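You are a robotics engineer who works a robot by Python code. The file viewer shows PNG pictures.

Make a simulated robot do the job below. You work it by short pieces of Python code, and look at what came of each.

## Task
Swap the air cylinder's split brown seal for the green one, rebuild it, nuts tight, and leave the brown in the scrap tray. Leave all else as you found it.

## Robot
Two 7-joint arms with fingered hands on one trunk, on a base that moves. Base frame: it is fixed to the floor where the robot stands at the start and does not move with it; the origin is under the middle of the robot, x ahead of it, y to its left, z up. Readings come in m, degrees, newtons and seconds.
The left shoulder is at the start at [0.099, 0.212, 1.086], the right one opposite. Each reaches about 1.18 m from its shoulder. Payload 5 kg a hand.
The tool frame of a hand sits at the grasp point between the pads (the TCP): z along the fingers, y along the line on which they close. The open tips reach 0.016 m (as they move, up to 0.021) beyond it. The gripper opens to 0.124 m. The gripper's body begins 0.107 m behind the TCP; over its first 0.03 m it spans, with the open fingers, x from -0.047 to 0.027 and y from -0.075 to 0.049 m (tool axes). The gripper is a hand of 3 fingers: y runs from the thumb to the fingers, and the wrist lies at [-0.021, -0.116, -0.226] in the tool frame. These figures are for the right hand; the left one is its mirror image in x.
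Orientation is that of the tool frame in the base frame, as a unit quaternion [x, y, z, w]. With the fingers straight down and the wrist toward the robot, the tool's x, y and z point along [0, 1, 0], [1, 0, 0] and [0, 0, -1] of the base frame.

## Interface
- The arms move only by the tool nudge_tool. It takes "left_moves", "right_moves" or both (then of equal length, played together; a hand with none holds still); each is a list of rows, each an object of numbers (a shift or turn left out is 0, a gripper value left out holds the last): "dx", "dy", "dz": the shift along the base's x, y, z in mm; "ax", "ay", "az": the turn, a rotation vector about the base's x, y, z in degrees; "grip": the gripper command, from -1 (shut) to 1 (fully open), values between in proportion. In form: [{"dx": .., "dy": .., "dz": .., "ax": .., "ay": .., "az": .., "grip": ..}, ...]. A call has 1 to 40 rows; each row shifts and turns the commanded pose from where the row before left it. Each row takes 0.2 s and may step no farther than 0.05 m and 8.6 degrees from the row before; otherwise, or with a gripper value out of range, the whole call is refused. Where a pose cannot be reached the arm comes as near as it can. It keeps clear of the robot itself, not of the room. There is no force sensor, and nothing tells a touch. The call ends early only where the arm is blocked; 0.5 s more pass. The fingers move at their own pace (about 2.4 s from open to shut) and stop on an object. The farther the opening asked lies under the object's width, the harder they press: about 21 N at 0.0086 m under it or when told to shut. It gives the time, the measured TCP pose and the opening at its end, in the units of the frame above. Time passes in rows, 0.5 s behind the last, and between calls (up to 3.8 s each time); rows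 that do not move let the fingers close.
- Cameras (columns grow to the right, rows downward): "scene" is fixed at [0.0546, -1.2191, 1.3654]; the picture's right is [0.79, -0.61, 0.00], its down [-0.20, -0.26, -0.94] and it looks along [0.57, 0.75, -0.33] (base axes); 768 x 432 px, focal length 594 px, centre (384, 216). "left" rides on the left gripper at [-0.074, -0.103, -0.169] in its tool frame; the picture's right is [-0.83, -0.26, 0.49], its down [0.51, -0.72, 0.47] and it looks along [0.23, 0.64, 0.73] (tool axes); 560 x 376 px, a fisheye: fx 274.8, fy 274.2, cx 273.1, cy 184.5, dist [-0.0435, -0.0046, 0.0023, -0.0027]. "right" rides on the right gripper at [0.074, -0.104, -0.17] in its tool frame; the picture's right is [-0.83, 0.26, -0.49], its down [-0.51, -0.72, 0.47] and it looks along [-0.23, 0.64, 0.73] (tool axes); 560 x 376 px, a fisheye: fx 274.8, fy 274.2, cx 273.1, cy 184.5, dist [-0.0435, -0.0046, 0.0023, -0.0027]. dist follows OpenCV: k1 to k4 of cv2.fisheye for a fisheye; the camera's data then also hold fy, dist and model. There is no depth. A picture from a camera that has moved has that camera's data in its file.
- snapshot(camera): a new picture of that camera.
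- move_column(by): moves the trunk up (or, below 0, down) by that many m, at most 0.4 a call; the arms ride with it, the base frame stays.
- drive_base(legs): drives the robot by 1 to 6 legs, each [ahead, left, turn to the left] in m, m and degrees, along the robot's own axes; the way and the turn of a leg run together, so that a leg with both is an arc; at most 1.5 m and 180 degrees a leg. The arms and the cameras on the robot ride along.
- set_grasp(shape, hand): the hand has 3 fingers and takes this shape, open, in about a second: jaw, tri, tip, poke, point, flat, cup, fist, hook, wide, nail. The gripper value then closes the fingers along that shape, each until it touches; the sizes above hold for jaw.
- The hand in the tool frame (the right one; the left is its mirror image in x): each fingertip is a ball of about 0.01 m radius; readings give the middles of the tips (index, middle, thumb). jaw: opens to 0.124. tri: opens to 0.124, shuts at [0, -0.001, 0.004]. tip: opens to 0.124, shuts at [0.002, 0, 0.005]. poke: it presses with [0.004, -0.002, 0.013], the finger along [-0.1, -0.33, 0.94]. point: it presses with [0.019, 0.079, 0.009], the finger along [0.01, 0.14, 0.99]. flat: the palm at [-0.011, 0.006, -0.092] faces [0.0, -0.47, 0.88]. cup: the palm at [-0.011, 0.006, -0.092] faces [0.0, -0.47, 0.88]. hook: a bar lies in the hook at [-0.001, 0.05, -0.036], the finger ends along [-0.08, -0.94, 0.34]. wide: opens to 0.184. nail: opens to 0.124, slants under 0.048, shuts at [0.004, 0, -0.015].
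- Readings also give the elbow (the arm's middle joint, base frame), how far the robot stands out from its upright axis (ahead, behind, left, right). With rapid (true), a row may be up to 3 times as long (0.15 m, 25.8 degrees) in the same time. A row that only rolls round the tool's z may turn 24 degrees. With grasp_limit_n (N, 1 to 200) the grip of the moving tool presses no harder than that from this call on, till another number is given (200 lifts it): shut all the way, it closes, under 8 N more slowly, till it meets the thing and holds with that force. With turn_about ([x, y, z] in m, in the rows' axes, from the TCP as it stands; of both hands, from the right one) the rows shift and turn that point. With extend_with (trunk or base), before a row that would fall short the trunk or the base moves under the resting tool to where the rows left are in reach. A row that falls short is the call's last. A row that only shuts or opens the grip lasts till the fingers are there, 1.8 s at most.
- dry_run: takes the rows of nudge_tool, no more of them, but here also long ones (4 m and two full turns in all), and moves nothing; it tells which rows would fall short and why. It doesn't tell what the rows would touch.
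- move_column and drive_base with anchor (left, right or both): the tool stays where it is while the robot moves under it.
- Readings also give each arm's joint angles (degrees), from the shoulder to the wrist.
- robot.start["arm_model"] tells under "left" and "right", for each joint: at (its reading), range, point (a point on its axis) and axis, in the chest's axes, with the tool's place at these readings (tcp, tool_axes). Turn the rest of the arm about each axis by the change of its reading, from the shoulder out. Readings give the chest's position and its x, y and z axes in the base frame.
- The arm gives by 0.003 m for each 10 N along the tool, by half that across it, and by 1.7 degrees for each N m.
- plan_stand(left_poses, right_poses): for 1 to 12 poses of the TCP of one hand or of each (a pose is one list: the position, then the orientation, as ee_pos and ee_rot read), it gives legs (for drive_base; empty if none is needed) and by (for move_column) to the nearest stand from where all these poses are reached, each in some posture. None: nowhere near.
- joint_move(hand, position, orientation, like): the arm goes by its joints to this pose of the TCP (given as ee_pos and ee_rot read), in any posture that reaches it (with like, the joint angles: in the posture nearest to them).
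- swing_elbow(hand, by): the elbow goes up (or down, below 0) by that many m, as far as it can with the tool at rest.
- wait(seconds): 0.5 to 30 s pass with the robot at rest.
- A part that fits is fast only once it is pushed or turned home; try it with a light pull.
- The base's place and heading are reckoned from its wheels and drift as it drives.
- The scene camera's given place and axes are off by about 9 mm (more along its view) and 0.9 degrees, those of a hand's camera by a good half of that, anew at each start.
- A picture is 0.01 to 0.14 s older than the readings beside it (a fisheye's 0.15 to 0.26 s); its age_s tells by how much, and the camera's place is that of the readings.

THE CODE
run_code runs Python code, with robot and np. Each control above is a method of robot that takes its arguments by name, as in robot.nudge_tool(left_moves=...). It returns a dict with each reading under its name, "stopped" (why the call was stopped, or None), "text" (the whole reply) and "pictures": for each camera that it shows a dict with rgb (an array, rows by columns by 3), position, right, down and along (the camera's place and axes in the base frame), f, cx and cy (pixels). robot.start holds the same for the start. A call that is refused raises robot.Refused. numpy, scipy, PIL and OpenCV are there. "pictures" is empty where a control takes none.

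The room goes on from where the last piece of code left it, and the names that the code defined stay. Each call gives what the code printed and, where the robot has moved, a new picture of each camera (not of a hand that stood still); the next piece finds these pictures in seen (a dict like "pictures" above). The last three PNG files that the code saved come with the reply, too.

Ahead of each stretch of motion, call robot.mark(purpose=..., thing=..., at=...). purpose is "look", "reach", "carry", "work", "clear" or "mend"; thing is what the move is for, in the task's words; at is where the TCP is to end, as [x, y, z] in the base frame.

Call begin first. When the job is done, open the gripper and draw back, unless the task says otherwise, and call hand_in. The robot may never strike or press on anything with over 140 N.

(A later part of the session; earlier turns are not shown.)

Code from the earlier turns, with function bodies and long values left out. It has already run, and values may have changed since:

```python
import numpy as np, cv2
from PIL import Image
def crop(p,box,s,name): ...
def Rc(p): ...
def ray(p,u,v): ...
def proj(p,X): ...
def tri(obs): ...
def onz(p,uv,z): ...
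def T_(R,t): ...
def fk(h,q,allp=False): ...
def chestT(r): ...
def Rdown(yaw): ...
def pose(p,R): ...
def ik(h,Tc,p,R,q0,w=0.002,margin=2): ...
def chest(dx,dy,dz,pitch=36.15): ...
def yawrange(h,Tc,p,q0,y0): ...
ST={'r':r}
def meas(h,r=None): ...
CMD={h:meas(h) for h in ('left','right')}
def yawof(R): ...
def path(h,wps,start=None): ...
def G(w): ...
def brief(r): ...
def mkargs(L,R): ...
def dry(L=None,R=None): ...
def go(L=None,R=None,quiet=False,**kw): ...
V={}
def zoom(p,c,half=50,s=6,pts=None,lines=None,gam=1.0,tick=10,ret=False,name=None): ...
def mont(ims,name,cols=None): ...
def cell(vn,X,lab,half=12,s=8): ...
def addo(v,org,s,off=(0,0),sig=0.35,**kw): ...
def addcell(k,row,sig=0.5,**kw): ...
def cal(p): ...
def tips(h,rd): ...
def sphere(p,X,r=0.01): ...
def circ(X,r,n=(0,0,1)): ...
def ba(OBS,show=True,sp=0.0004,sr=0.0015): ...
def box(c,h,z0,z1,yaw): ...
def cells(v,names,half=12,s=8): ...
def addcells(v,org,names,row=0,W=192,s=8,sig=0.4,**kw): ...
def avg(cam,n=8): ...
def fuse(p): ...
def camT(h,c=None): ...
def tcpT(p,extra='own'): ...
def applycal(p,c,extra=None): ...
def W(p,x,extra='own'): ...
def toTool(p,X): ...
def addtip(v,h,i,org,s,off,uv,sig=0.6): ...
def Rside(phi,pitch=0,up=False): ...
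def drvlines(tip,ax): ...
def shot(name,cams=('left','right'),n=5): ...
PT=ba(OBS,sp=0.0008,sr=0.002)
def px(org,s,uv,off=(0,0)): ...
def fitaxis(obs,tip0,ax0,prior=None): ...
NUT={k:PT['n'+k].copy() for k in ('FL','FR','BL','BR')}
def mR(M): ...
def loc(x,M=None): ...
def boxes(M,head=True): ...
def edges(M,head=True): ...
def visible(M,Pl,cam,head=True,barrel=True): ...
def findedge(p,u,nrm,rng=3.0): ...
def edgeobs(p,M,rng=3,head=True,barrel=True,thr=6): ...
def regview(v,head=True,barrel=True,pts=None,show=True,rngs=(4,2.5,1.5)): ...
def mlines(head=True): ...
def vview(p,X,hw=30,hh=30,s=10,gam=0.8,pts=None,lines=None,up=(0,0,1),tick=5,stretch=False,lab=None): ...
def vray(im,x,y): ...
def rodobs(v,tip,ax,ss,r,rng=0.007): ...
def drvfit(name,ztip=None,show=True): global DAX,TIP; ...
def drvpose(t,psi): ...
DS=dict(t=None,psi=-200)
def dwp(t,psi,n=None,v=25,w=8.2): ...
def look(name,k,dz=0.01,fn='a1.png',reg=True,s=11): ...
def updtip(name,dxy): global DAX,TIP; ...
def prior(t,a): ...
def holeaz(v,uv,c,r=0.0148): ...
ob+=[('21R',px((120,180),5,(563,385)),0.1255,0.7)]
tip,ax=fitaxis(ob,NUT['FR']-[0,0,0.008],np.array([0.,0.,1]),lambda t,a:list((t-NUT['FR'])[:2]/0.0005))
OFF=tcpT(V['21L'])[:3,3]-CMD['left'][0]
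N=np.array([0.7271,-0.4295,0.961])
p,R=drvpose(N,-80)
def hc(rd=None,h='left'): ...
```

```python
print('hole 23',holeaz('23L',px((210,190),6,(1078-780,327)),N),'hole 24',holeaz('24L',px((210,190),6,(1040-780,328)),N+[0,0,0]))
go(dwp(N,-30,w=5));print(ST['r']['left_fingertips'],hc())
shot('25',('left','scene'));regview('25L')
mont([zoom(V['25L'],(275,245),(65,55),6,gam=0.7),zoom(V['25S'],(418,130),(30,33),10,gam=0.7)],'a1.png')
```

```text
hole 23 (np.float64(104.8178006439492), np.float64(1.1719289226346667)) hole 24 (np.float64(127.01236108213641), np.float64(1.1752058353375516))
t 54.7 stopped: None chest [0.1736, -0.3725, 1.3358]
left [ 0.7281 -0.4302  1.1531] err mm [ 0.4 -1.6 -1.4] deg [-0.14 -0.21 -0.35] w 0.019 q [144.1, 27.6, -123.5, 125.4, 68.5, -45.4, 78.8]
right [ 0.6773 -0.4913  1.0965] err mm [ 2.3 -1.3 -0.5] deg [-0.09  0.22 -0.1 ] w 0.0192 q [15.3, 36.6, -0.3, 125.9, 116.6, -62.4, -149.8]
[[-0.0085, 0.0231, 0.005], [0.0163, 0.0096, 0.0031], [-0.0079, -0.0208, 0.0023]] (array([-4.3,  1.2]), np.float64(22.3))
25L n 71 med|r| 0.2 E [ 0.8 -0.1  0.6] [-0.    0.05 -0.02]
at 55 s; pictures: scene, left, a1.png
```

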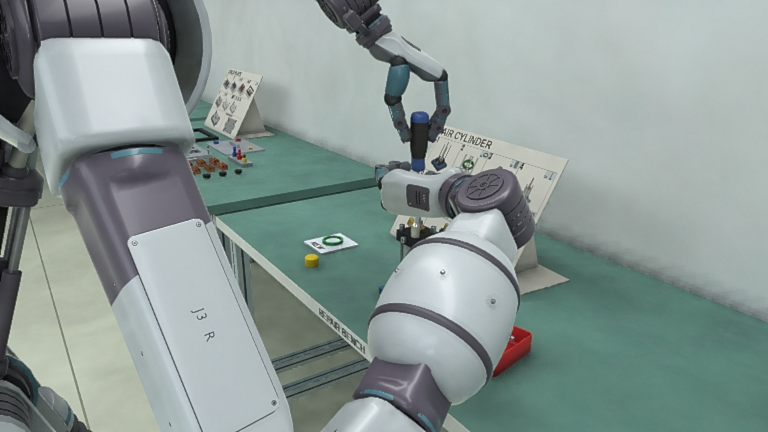

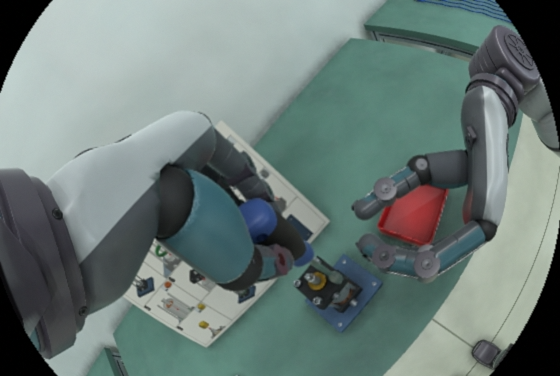

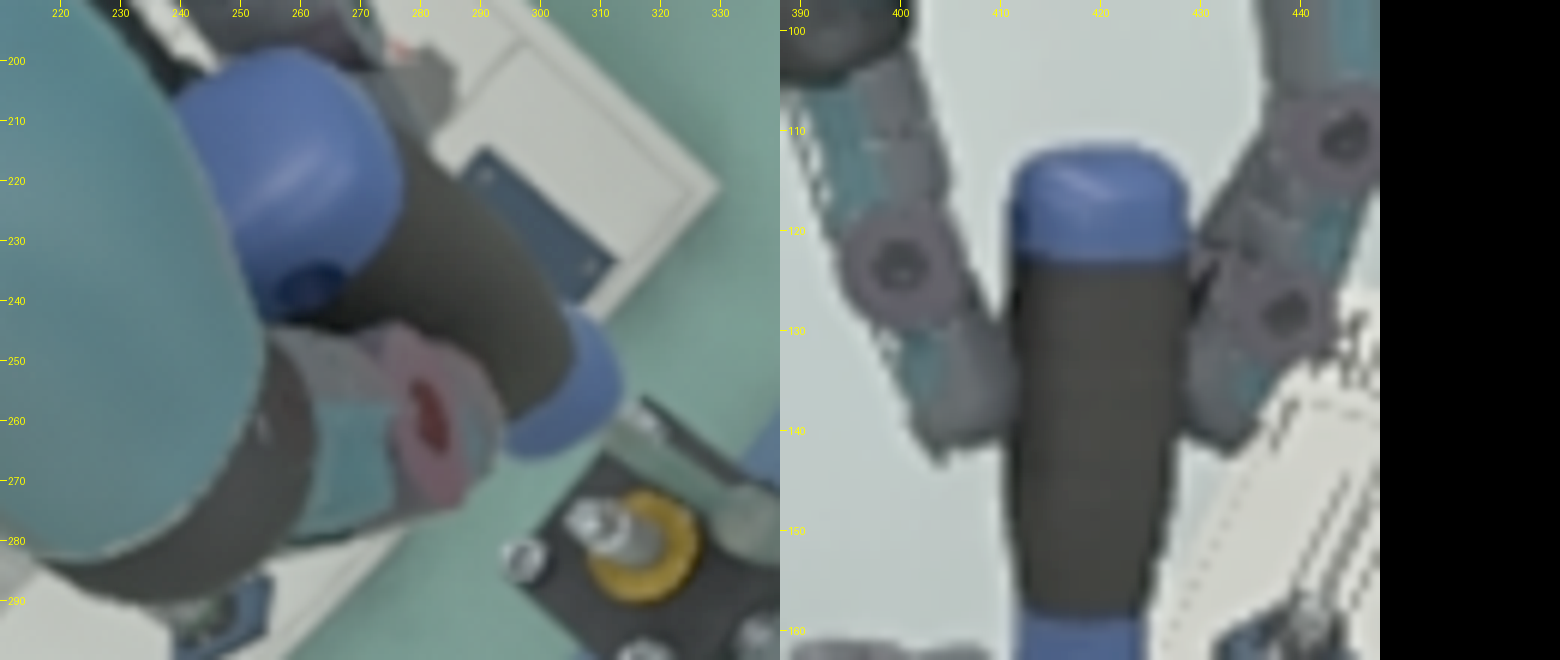

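```python
def dwp(t,psi,n=None,v=25,w=8.4,g=None):
    t0=DS['t'];p0=DS['psi'];t=np.array(t,float)
    n=n or max(1,int(np.ceil(max(np.linalg.norm(t-t0)*1000/v,abs(psi-p0)/w))))
    out=[]
    for i in range(1,n+1):
        p,R=drvpose(t0+(t-t0)*i/n,p0+(psi-p0)*i/n);out.append(dict(p=p,R=R,n=1))
        if g is not None: out[-1]['g']=g
    DS.update(t=t,psi=psi);return out
def roll(psi,w=16,g=None):
    d=psi-DS['psi'];DS['psi']=psi;o=dict(rv=[0,0,d],w=w)
    if g is not None:o['g']=g
    return [o]
TIP=np.array([0.0,0.0,0.194]);OFF=np.array([-0.0004,-0.0018,-0.0005])
N=np.array([0.7269,-0.4303,0.961])
Lw=[dict(n=1,g=G(0.05))]+dwp(N,-38,n=1)+roll(-180)
t=dry(Lw+[dict(rv=[0,0,120],n=1),dict(rv=[0,0,120],n=1)])
if 'short' not in t:
    robot.mark(purpose="work",thing="nut",at=list(drvpose(N,-180)[0]))
    go(Lw)
    shot('26',('left','scene'));regview('26L');print(toTool(V['26L'],N+[0,0,0.19]))
    mont([zoom(V['26L'],(275,245),(65,55),6,gam=0.7,lines=drvlines(N,np.array([0,0,1.]))),zoom(V['26S'],(418,130),(30,33),10,gam=0.7)],'a1.png')
```

```text
13 rows: every row is in reach
left fingertips at the last pose, as now bent (base frame): [[0.746, -0.414, 1.15], [0.718, -0.414, 1.152], [0.724, -0.452, 1.152]]
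t 59.0 stopped: None chest [0.1751, -0.372, 1.3358]
left [ 0.7271 -0.429   1.1533] err mm [-0.2 -0.5 -2.2] deg [ 0.   -0.16 -0.08] w 0.0478 q [115.0, 18.0, -94.6, 88.1, 132.4, -100.3, -107.5]
right [ 0.6773 -0.4915  1.0947] err mm [ 2.3 -1.5 -2.3] deg [-0.09  0.22 -0.1 ] w 0.0192 q [15.4, 36.7, -0.3, 126.1, 116.7, -62.3, -149.7]
26L n 52 med|r| 0.2 E [ 0.2 -0.8  0.6] [-0.05 -0.06  0.  ]
[ 0.0004 -0.0003  0.0033]
at 59 s; pictures: scene, left, a1.png
```

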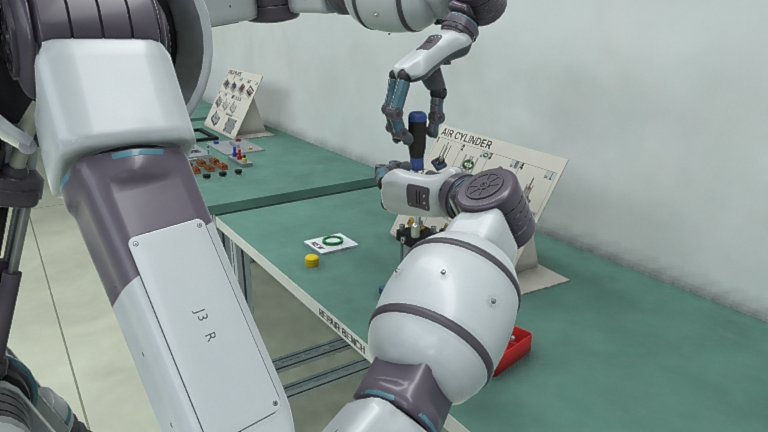

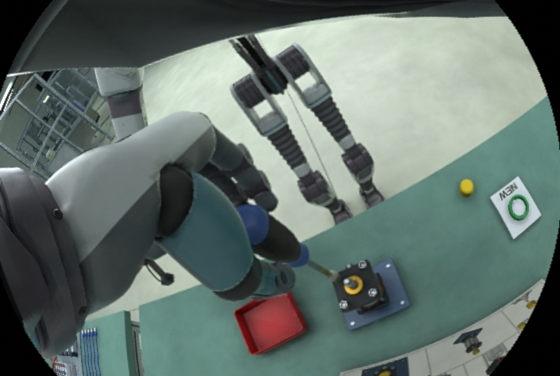

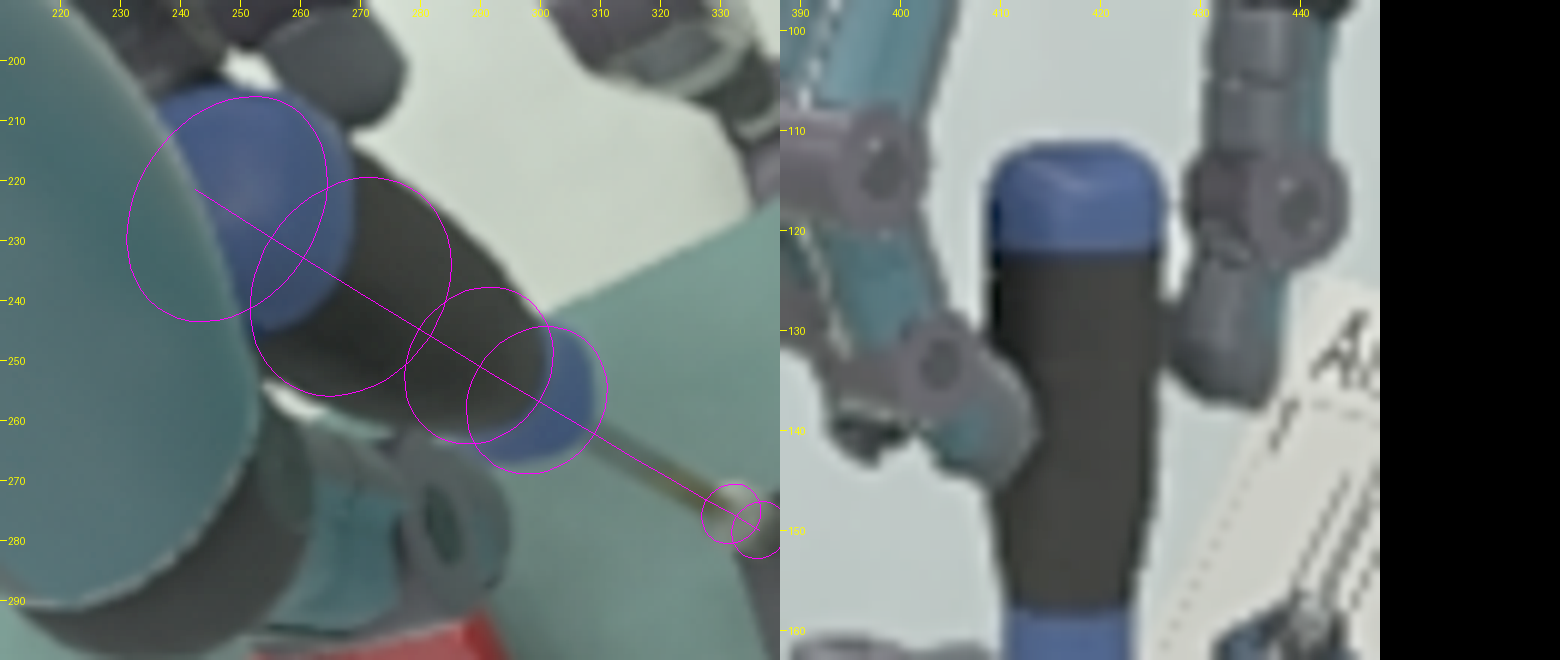

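```python
go([dict(n=1,g=-1)],grasp_limit_n=12,quiet=True);print(ST['r']['left_fingertips'],hc())
go(dwp(N+[0,0,0.005],-90));print(ST['r']['left_fingertips'],hc())
shot('27',('left','right','scene'));regview('27L');regview('27R')
mont([zoom(V['27L'],(275,245),(55,55),6,gam=0.7),zoom(V['27S'],(418,130),(30,33),10,gam=0.7),vview('27R',NUT['FR'],25,30,11,pts=[NUT['FR']],stretch=True)],'a1.png')
```

```text
[[-0.0095, 0.0184, 0.0058], [0.0158, 0.0192, 0.0058], [-0.0001, -0.0241, 0.004]] (array([ 3.8, -1. ]), np.float64(23.5))
t 63.7 stopped: None chest [0.1729, -0.3741, 1.3387]
left [ 0.7274 -0.4295  1.1603] err mm [ 0.1 -1.  -0.2] deg [ 0.11  0.   -0.11] w 0.0198 q [127.0, 35.5, -108.2, 111.2, 118.8, -44.1, -25.9]
right [ 0.6772 -0.4907  1.0949] err mm [ 2.2 -0.7 -2.1] deg [-0.09  0.22 -0.1 ] w 0.0192 q [15.0, 36.5, -0.5, 125.7, 116.6, -62.5, -150.1]
[[-0.0083, 0.0175, 0.0053], [0.0161, 0.0178, 0.0061], [-0.0001, -0.0241, 0.004]] (array([ 4.1, -1.7]), np.float64(22.8))
27L n 56 med|r| 0.17 E [-1.7 -0.6  0.7] [ 0.01  0.17 -0.  ]
27R n 99 med|r| 0.38 E [-1.4  1.1  0.7] [ 0.01 -0.08  0.04]
at 64 s; pictures: scene, left, a1.png
```

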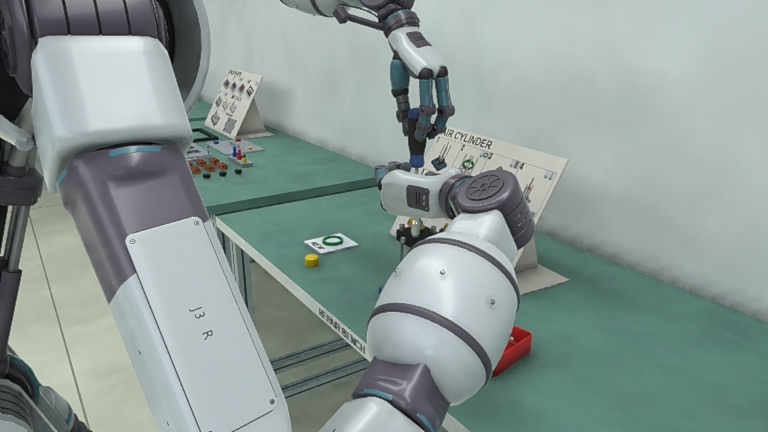

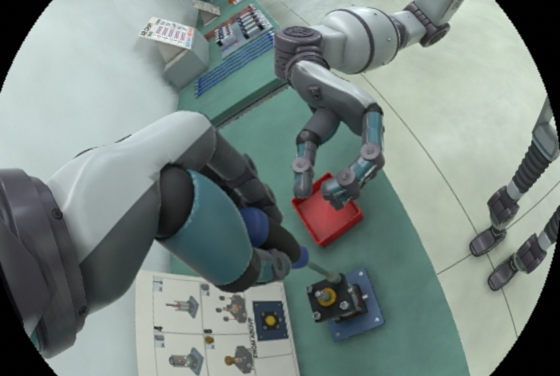

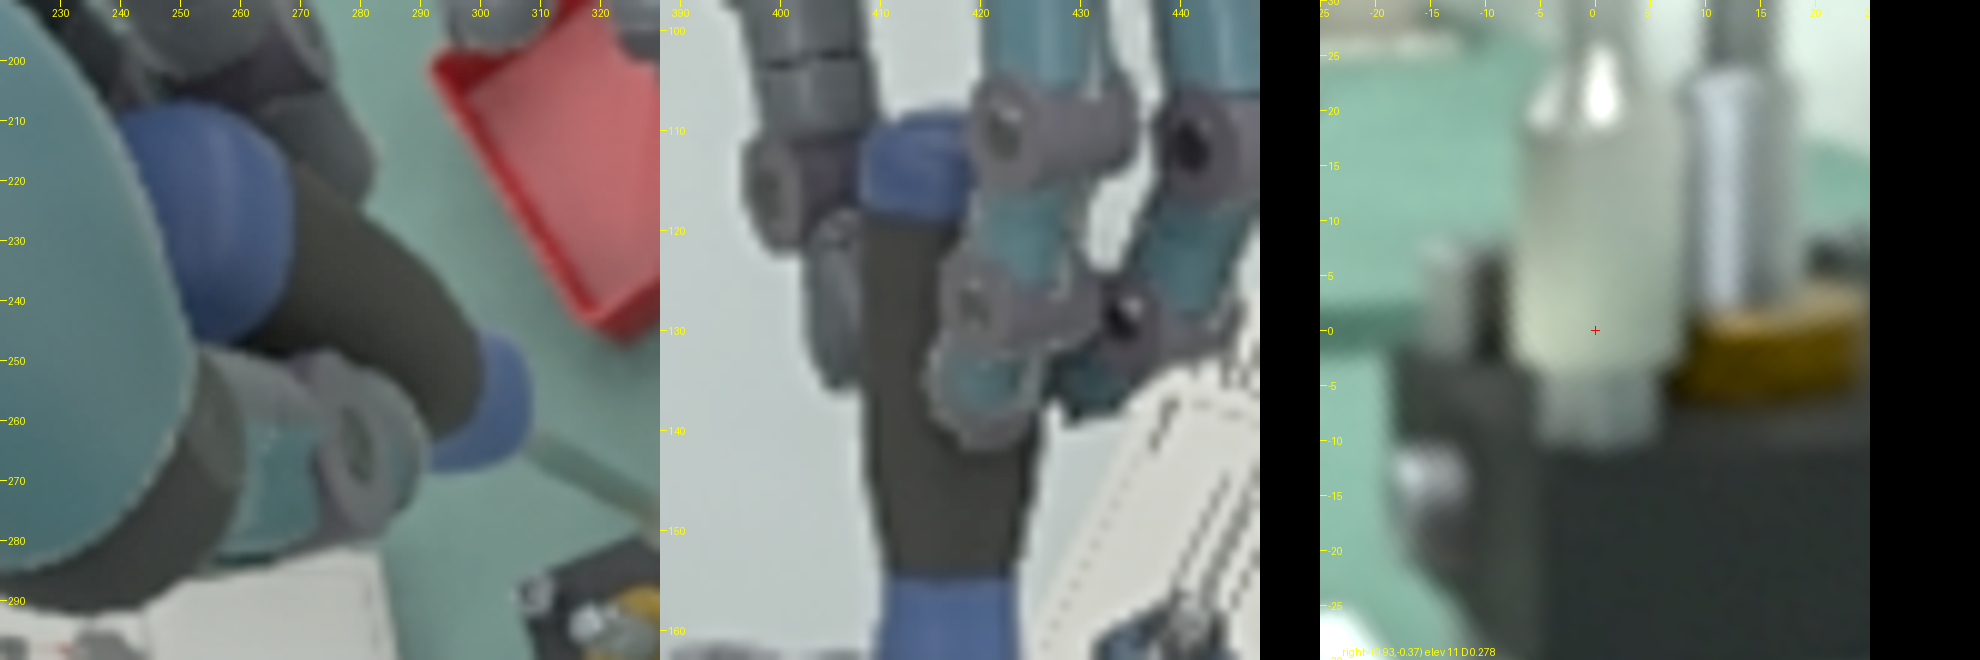

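```python
go(dwp(N+[0,0,0.005],50));print(ST['r']['left_fingertips'],hc())
shot('28',('left','right'));regview('28L');regview('28R')
mont([vview(v,NUT['FR']-[0,0,0.005],15,15,20,pts=[NUT['FR']],stretch=True,lab=v) for v in ('18R','27R','28R')],'a1.png')
```

```text
t 67.5 stopped: None chest [0.1716, -0.3735, 1.3381]
left [ 0.7276 -0.4321  1.1604] err mm [ 0.3 -3.6 -0.1] deg [-0.04 -0.11 -0.24] w 0.021 q [138.9, 10.7, -115.0, 113.7, 91.7, -92.6, 145.0]
right [ 0.677  -0.4924  1.095 ] err mm [ 2.  -2.4 -2. ] deg [-0.11  0.04 -0.03] w 0.0192 q [15.0, 36.5, -0.5, 125.7, 116.6, -62.5, -150.1]
[[-0.0083, 0.0175, 0.0053], [0.0163, 0.0181, 0.0047], [0.001, -0.0249, 0.0029]] (array([ 4.5, -1.9]), np.float64(23.2))
28L n 78 med|r| 0.4 E [ 2.7 -0.2  0.9] [-0.16 -0.04 -0.02]
28R n 97 med|r| 0.42 E [-0.4  2.   1.1] [ 0.07 -0.05  0.03]
at 68 s; pictures: scene, left, a1.png
```

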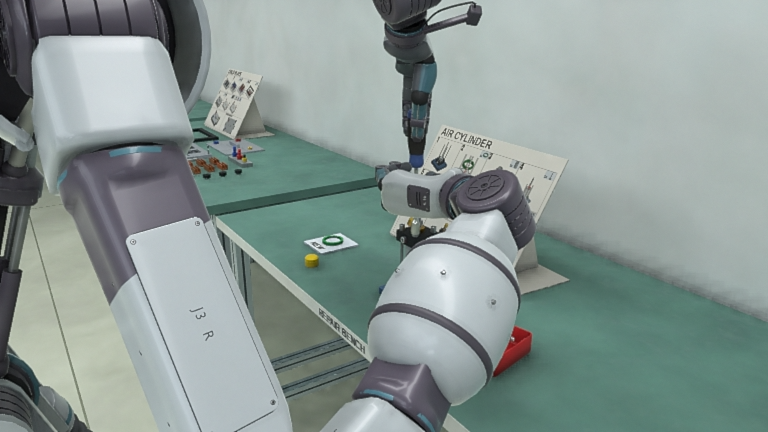

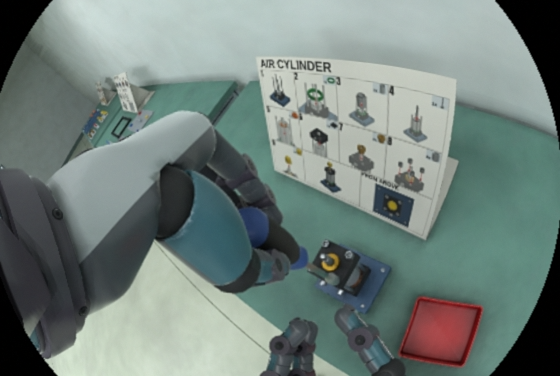

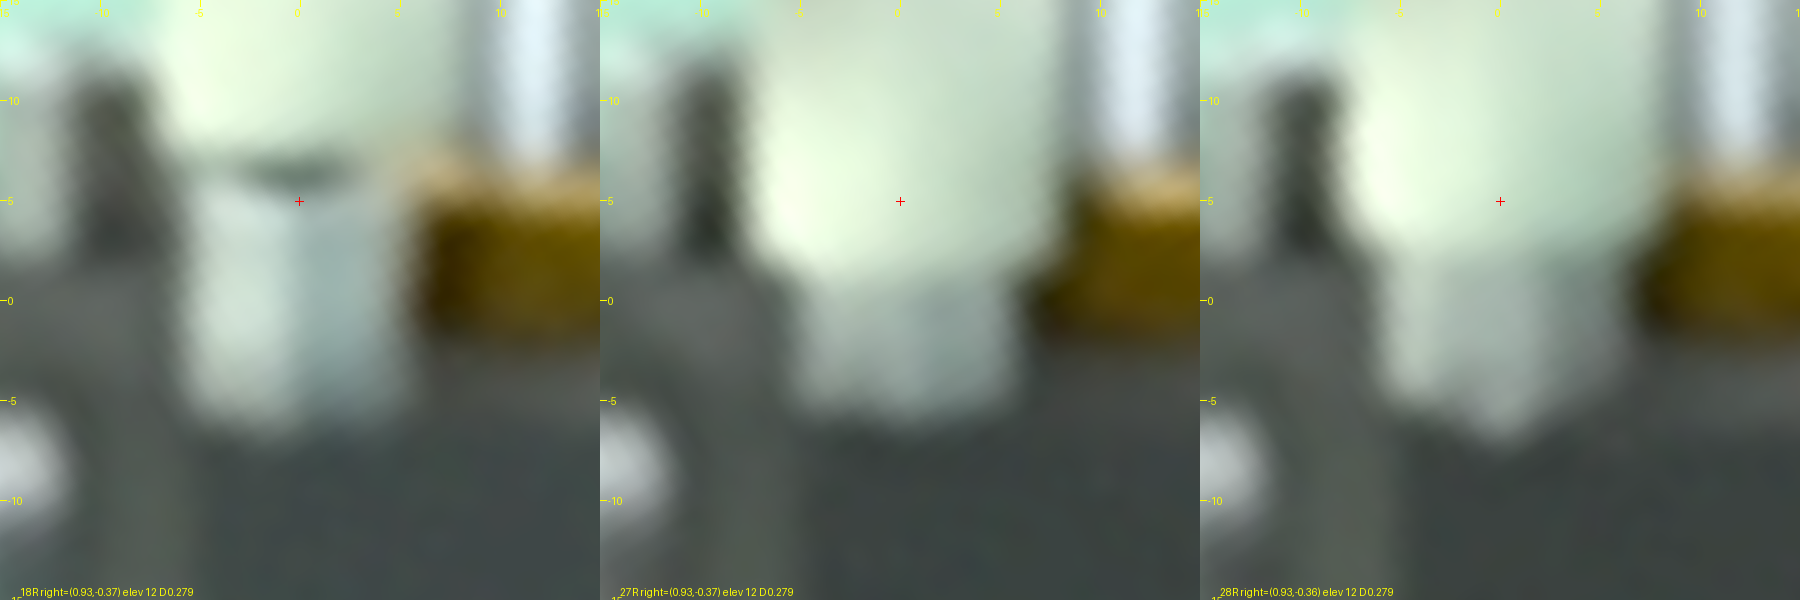

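```python
def stroke(N,zdown,zup,p0,p1,force=12,wret=18):
    a=dwp(N+[0,0,zdown],DS['psi'],n=1)
    go(a+[dict(n=1,g=G(0.046))]+roll(p0,wret)+[dict(n=1)],quiet=True)
    if ST['r']['stopped']: return
    go([dict(n=1,g=-1)],grasp_limit_n=force,quiet=True);print('grip',ST['r']['left_grip_width'],hc())
    if ST['r']['left_grip_width']<0.014: print('NO GRIP');return
    go(dwp(N+[0,0,zup],p1));print(ST['r']['left_fingertips'],hc())
t=dry([dict(rv=[0,0,-130],n=1),dict(rv=[0,0,-130],n=1),dict(rv=[0,0,135],n=1),dict(rv=[0,0,135],n=1)])
if 'short' not in t:
    stroke(N,0.001,0.007,-210,60)
    shot('29',('left','right'));regview('29L');regview('29R')
    mont([vview(v,NUT['FR']-[0,0,0.003],15,20,16,pts=[NUT['FR']],stretch=True,lab=v) for v in ('28R','29R')],'a1.png')
```

```text
4 rows: every row is in reach
left fingertips at the last pose, as now bent (base frame): [[0.744, -0.419, 1.155], [0.722, -0.407, 1.156], [0.714, -0.45, 1.157]]
grip 0.0232 (array([ 4.1, -2.7]), np.float64(24.9))
t 81.5 stopped: None chest [0.1747, -0.3724, 1.3346]
left [ 0.7272 -0.4301  1.162 ] err mm [-0.1 -1.6 -0.5] deg [-0.25 -0.05  0.09] w 0.0208 q [139.9, 9.1, -115.2, 110.7, 97.9, -95.3, 152.0]
right [ 0.6769 -0.4909  1.0954] err mm [ 1.9 -0.9 -1.6] deg [-0.09  0.22 -0.1 ] w 0.0192 q [15.5, 36.6, -0.2, 126.1, 116.6, -62.5, -149.5]
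[[-0.009, 0.0194, 0.0051], [0.016, 0.0176, 0.0056], [0.0007, -0.0258, 0.004]] (array([ 2. , -1.9]), np.float64(24.0))
29L n 77 med|r| 0.27 E [1.5 1.2 0.4] [ 0.09  0.01 -0.04]
29R n 99 med|r| 0.33 E [-1.8  0.7 -1.2] [-0.03  0.01  0.03]
at 82 s; pictures: scene, left, a1.png
```

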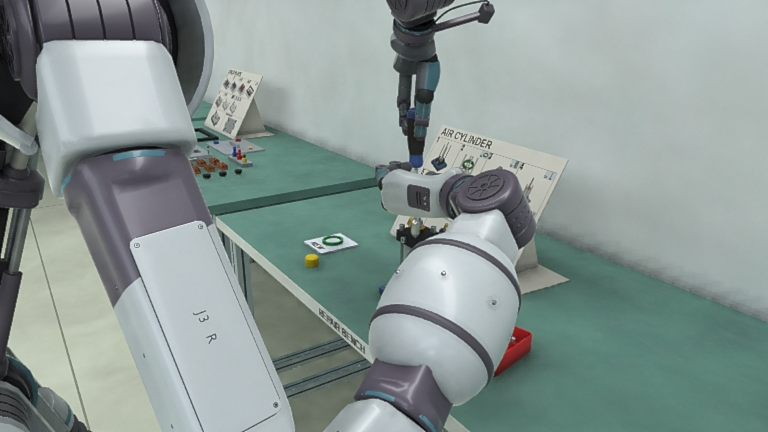

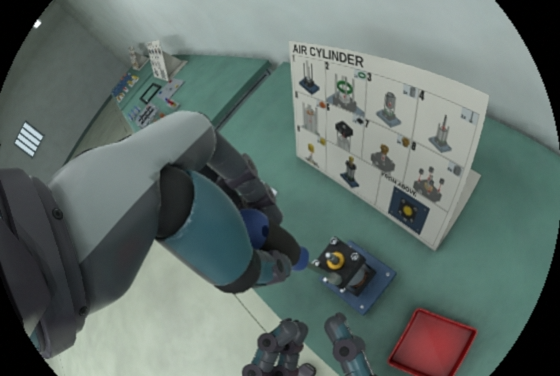

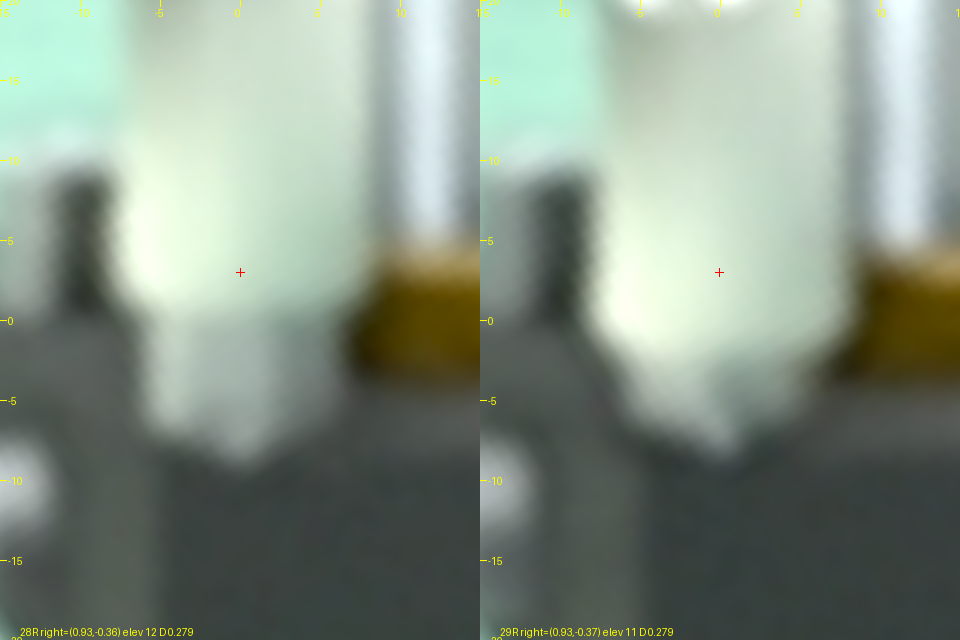

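```python
stroke(N,0.002,0.009,-210,60)
shot('30',('left','right'));regview('30L');regview('30R')
mont([vview(v,NUT['FR']-[0,0,0.003],15,20,16,pts=[NUT['FR']],stretch=True,lab=v) for v in ('28R','29R','30R')],'a1.png')
```

```text
grip 0.0258 (array([3. , 1.4]), np.float64(23.9))
t 95.7 stopped: None chest [0.1745, -0.3725, 1.3364]
left [ 0.7272 -0.4312  1.1643] err mm [-0.1 -2.7 -0.2] deg [-0.44  0.12  0.2 ] w 0.0244 q [140.0, 9.1, -115.3, 110.5, 98.1, -95.0, 151.8]
right [ 0.6769 -0.4909  1.0953] err mm [ 1.9 -0.9 -1.7] deg [-0.09  0.22 -0.1 ] w 0.0192 q [15.3, 36.5, -0.2, 126.0, 116.5, -62.6, -149.6]
[[-0.0087, 0.0215, 0.0042], [0.016, 0.0204, 0.0039], [-0.0013, -0.0223, 0.0033]] (array([2.8, 0.9]), np.float64(23.6))
30L n 84 med|r| 0.36 E [1.7 0.3 0.5] [-0.05 -0.01 -0.04]
30R n 97 med|r| 0.35 E [-2.3  0.9 -1. ] [-0.03  0.02  0.05]
at 96 s; pictures: scene, left, a1.png
```

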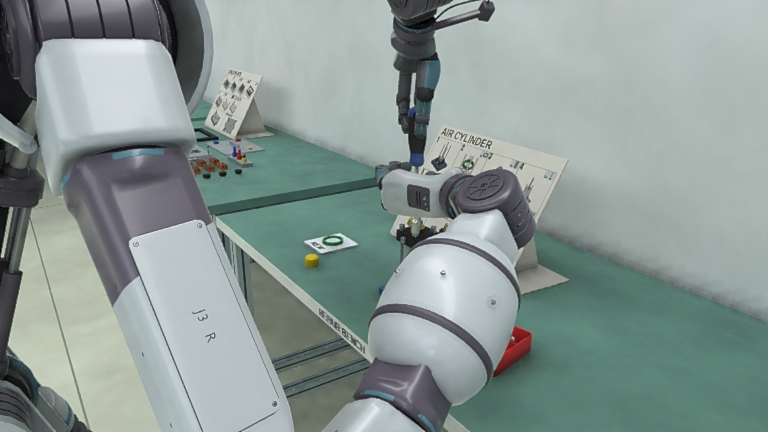

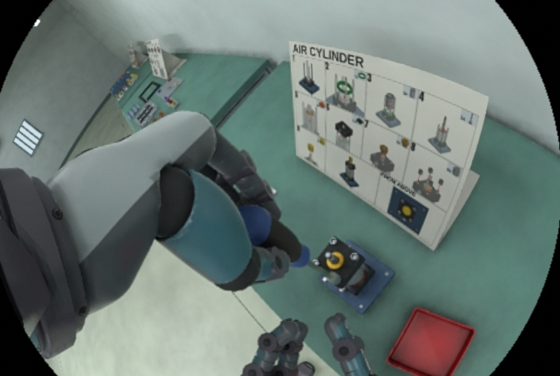

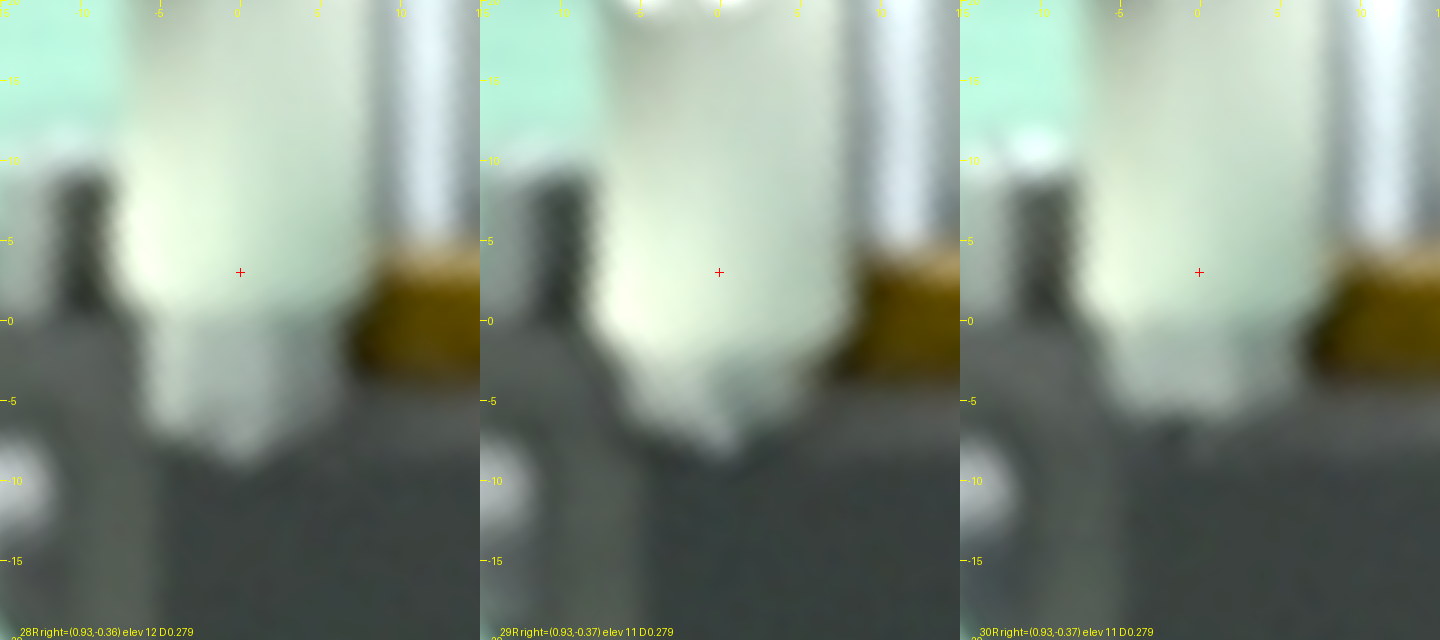

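```python
cn=np.cross(PT['cFL']-PT['cFR'],PT['cTR']-PT['cFR']);cu=(PT['cTR']-PT['cFR'])
def cardpt(a,b): return PT['cFL']+(PT['cFR']-PT['cFL'])*a+cu*b
def cardview(v,a0,a1,b0,b1,s=5):
    q=cal(V[v]);A=np.linspace(a0,a1,int((a1-a0)*420*s));B=np.linspace(b1,b0,int((b1-b0)*300*s))
    u=proj(q,PT['cFL']+A[None,:,None]*(PT['cFR']-PT['cFL'])+B[:,None,None]*cu).astype(np.float32)-.5
    return Image.fromarray(cv2.remap(V[v]['rgb'],u[...,0],u[...,1],cv2.INTER_CUBIC))
mont([cardview('0L',0,1,0,0.95,2),cardview('28L',0,1,0,0.95,2),cardview('13R',0,1,0,0.95,2),cardview('25L',0,1,0,0.95,2)],'a1.png',2)
mont([vview(v,NUT[k],9,9,22,stretch=True,lab=v+k,pts=[NUT[k]]) for v,k in (('5L','FR'),('6L','FR'),('7L','FR'),('7L','FL'),('6L','FL'),('3L','FR'),('3L','FL'),('21L','FL'))],'a2.png',4)
```

```text
at 96 s; pictures: a1.png, a2.png
```

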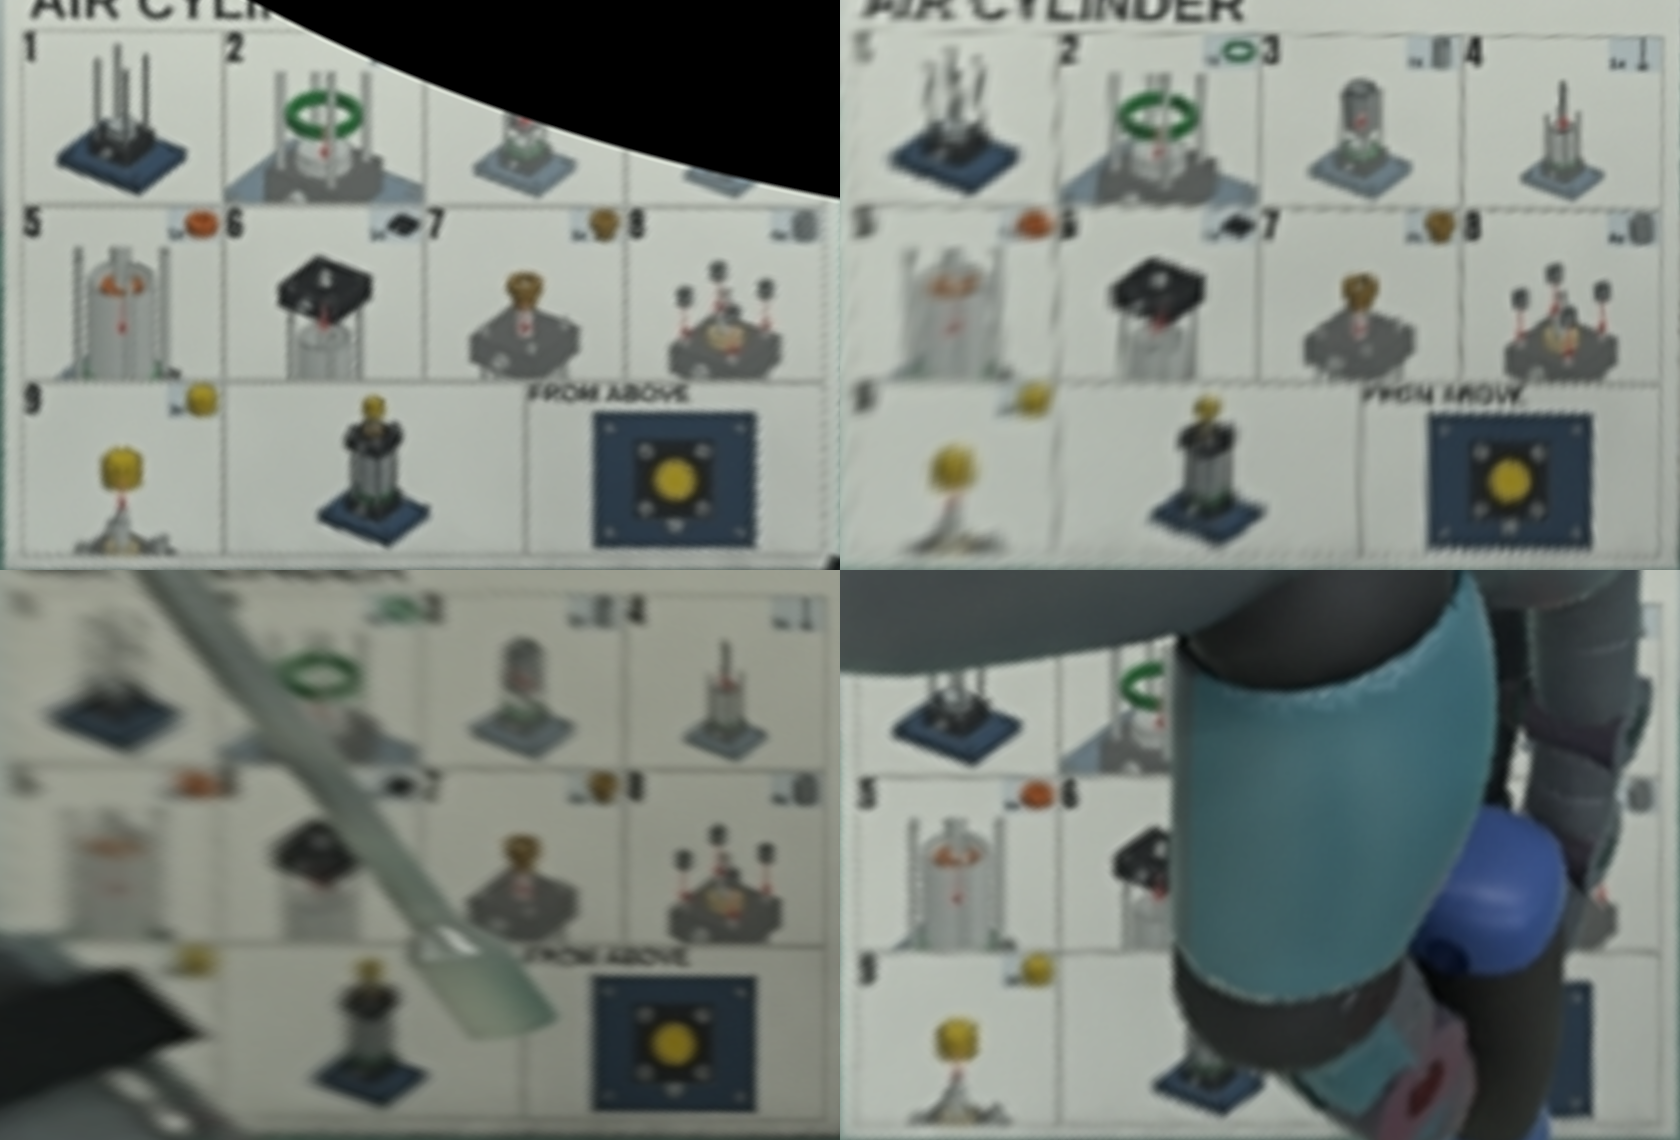

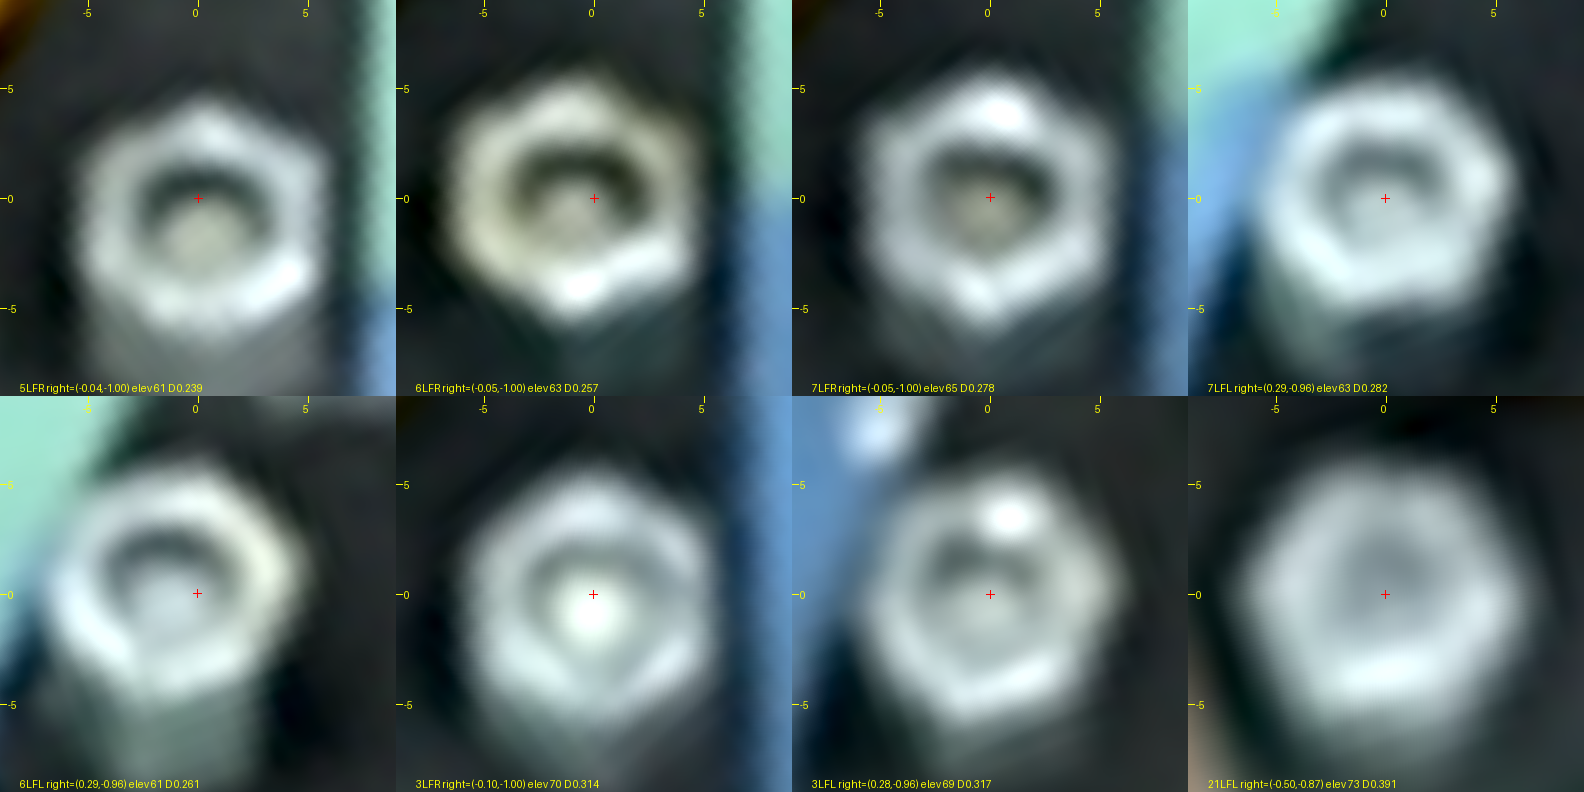

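```python
def stroke(N,zdown,zup,p0,p1,force=12,wret=20,w=12,verbose=True):
    a=dwp(N+[0,0,zdown],DS['psi'],n=1) if abs(DS['t'][2]-N[2]-zdown)>1e-4 else []
    go(a+[dict(n=1,g=G(0.046))]+roll(p0,wret)+[dict(n=1)],quiet=True)
    if ST['r']['stopped']: return False
    go([dict(n=1,g=-1)],grasp_limit_n=force,quiet=True);print('grip',ST['r']['left_grip_width'],hc())
    if ST['r']['left_grip_width']<0.014: print('NO GRIP');return False
    go(roll(p1,w)+(dwp(N+[0,0,zup],p1,n=1) if zup!=zdown else []),quiet=not verbose);print('  end',ST['r']['left_grip_width'],hc(),ST['r']['left_fingertips'][2])
    return not ST['r']['stopped'] and ST['r']['left_grip_width']>0.014
t=dry([dict(rv=[0,0,-145],n=1),dict(rv=[0,0,-145],n=1),dict(rv=[0,0,150],n=1),dict(rv=[0,0,150],n=1)])
if 'short' not in t:
    stroke(N,0.003,0.012,-230,70)
    shot('31',('left','right'));regview('31L');regview('31R')
    mont([vview(v,NUT['FR']-[0,0,0.003],15,20,16,pts=[NUT['FR']],stretch=True,lab=v) for v in ('18R','30R','31R')],'a1.png')
```

```text
4 rows: every row is in reach
left fingertips at the last pose, as now bent (base frame): [[0.743, -0.413, 1.16], [0.719, -0.405, 1.16], [0.721, -0.451, 1.16]]
grip 0.0235 (array([ 2.8, -2.9]), np.float64(24.8))
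t 108.7 stopped: None chest [0.1752, -0.3732, 1.3336]
left [ 0.7274 -0.4295  1.1674] err mm [ 0.1 -1.  -0.1] deg [-0.17 -0.32 -0.04] w 0.0218 q [141.9, 6.7, -117.4, 107.3, 104.9, -95.6, 157.8]
right [ 0.6756 -0.492   1.0951] err mm [ 0.6 -2.  -1.9] deg [-0.09  0.22 -0.1 ] w 0.0192 q [15.6, 36.8, -0.2, 126.3, 116.7, -62.3, -149.5]
  end 0.0218 (array([ 3.3, -2.6]), np.float64(24.8)) [0.0008, -0.0273, 0.0049]
31L n 67 med|r| 0.14 E [ 2.4 -0.5  0.1] [-0.07 -0.16 -0.04]
31R n 97 med|r| 0.43 E [-0.5  0.9 -1. ] [-0.01 -0.01  0.  ]
at 109 s; pictures: scene, left, a1.png
```

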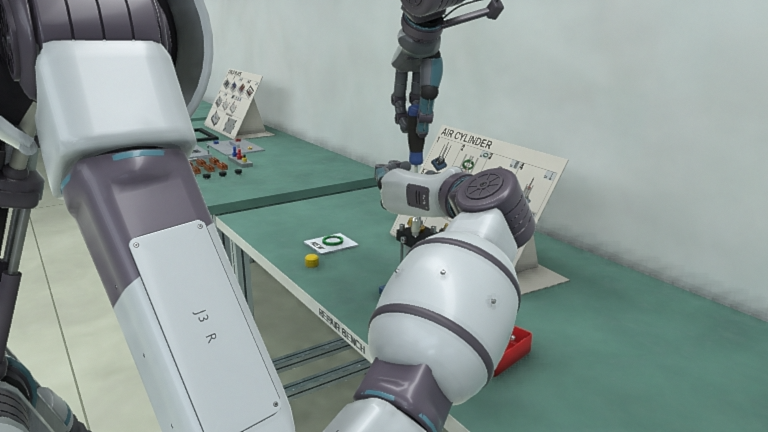

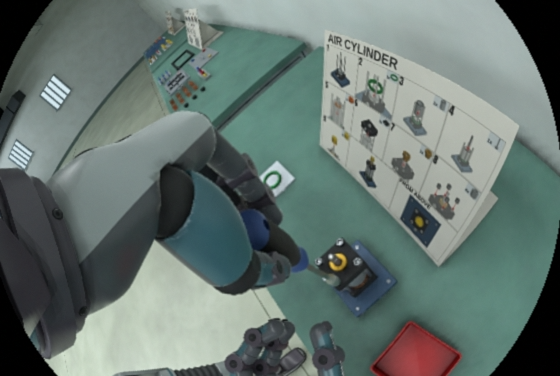

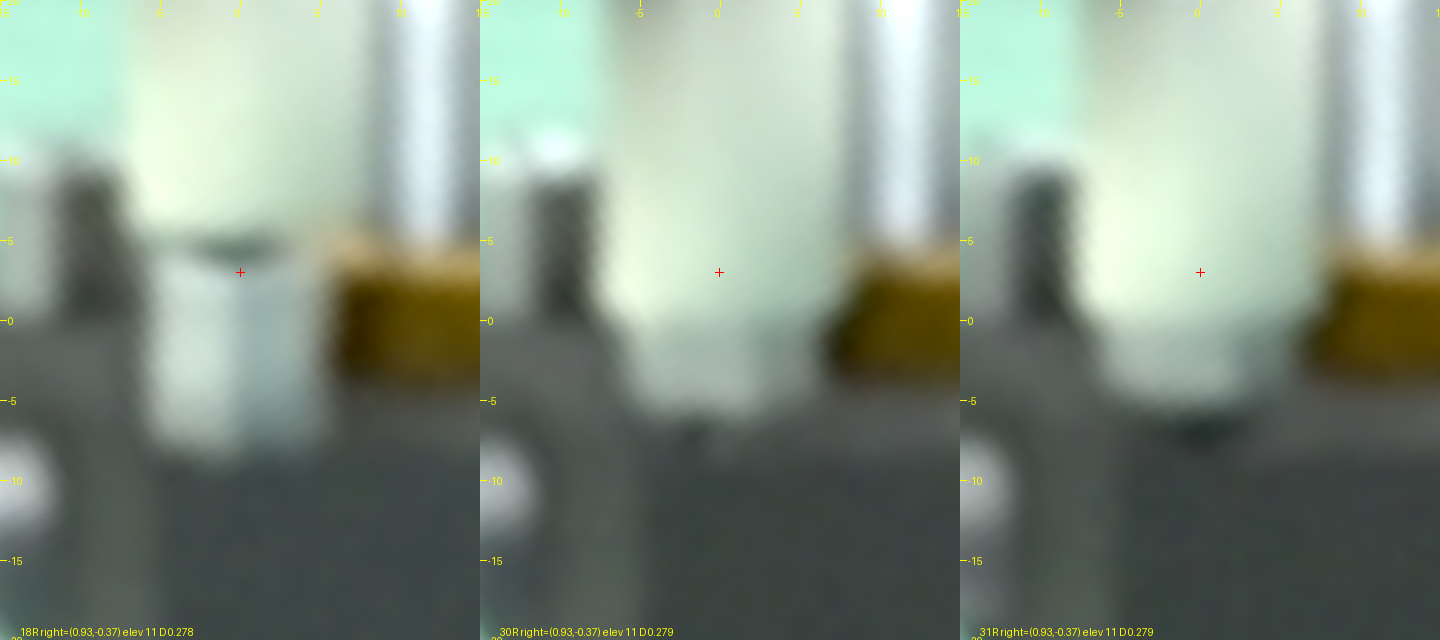

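```python
stroke(N,0.003,0.014,-230,70)
shot('32',('left','right'));regview('32L');regview('32R')
mont([vview(v,NUT['FR']-[0,0,0.003],15,20,16,pts=[NUT['FR']],stretch=True,lab=v) for v in ('30R','31R','32R')],'a1.png')
```

```text
grip 0.0218 (array([-0.9, -0. ]), np.float64(23.2))
t 122.2 stopped: None chest [0.1734, -0.3744, 1.3363]
left [ 0.7278 -0.4314  1.1683] err mm [ 0.5 -2.9 -1.2] deg [0.04 0.23 0.19] w 0.0221 q [141.4, 6.7, -117.4, 107.0, 105.0, -95.8, 157.5]
right [ 0.6762 -0.4923  1.0945] err mm [ 1.2 -2.3 -2.5] deg [-0.09  0.22 -0.1 ] w 0.0192 q [15.3, 36.6, -0.3, 126.0, 116.6, -62.4, -149.8]
  end 0.0221 (array([-0.8,  0.2]), np.float64(22.9)) [-0.001, -0.0227, 0.0027]
32L n 69 med|r| 0.24 E [0.7 1.5 1.1] [ 0.   -0.09  0.  ]
32R n 98 med|r| 0.34 E [-2.3  1.8  0.3] [ 0.01 -0.02  0.06]
at 122 s; pictures: scene, a1.png
```

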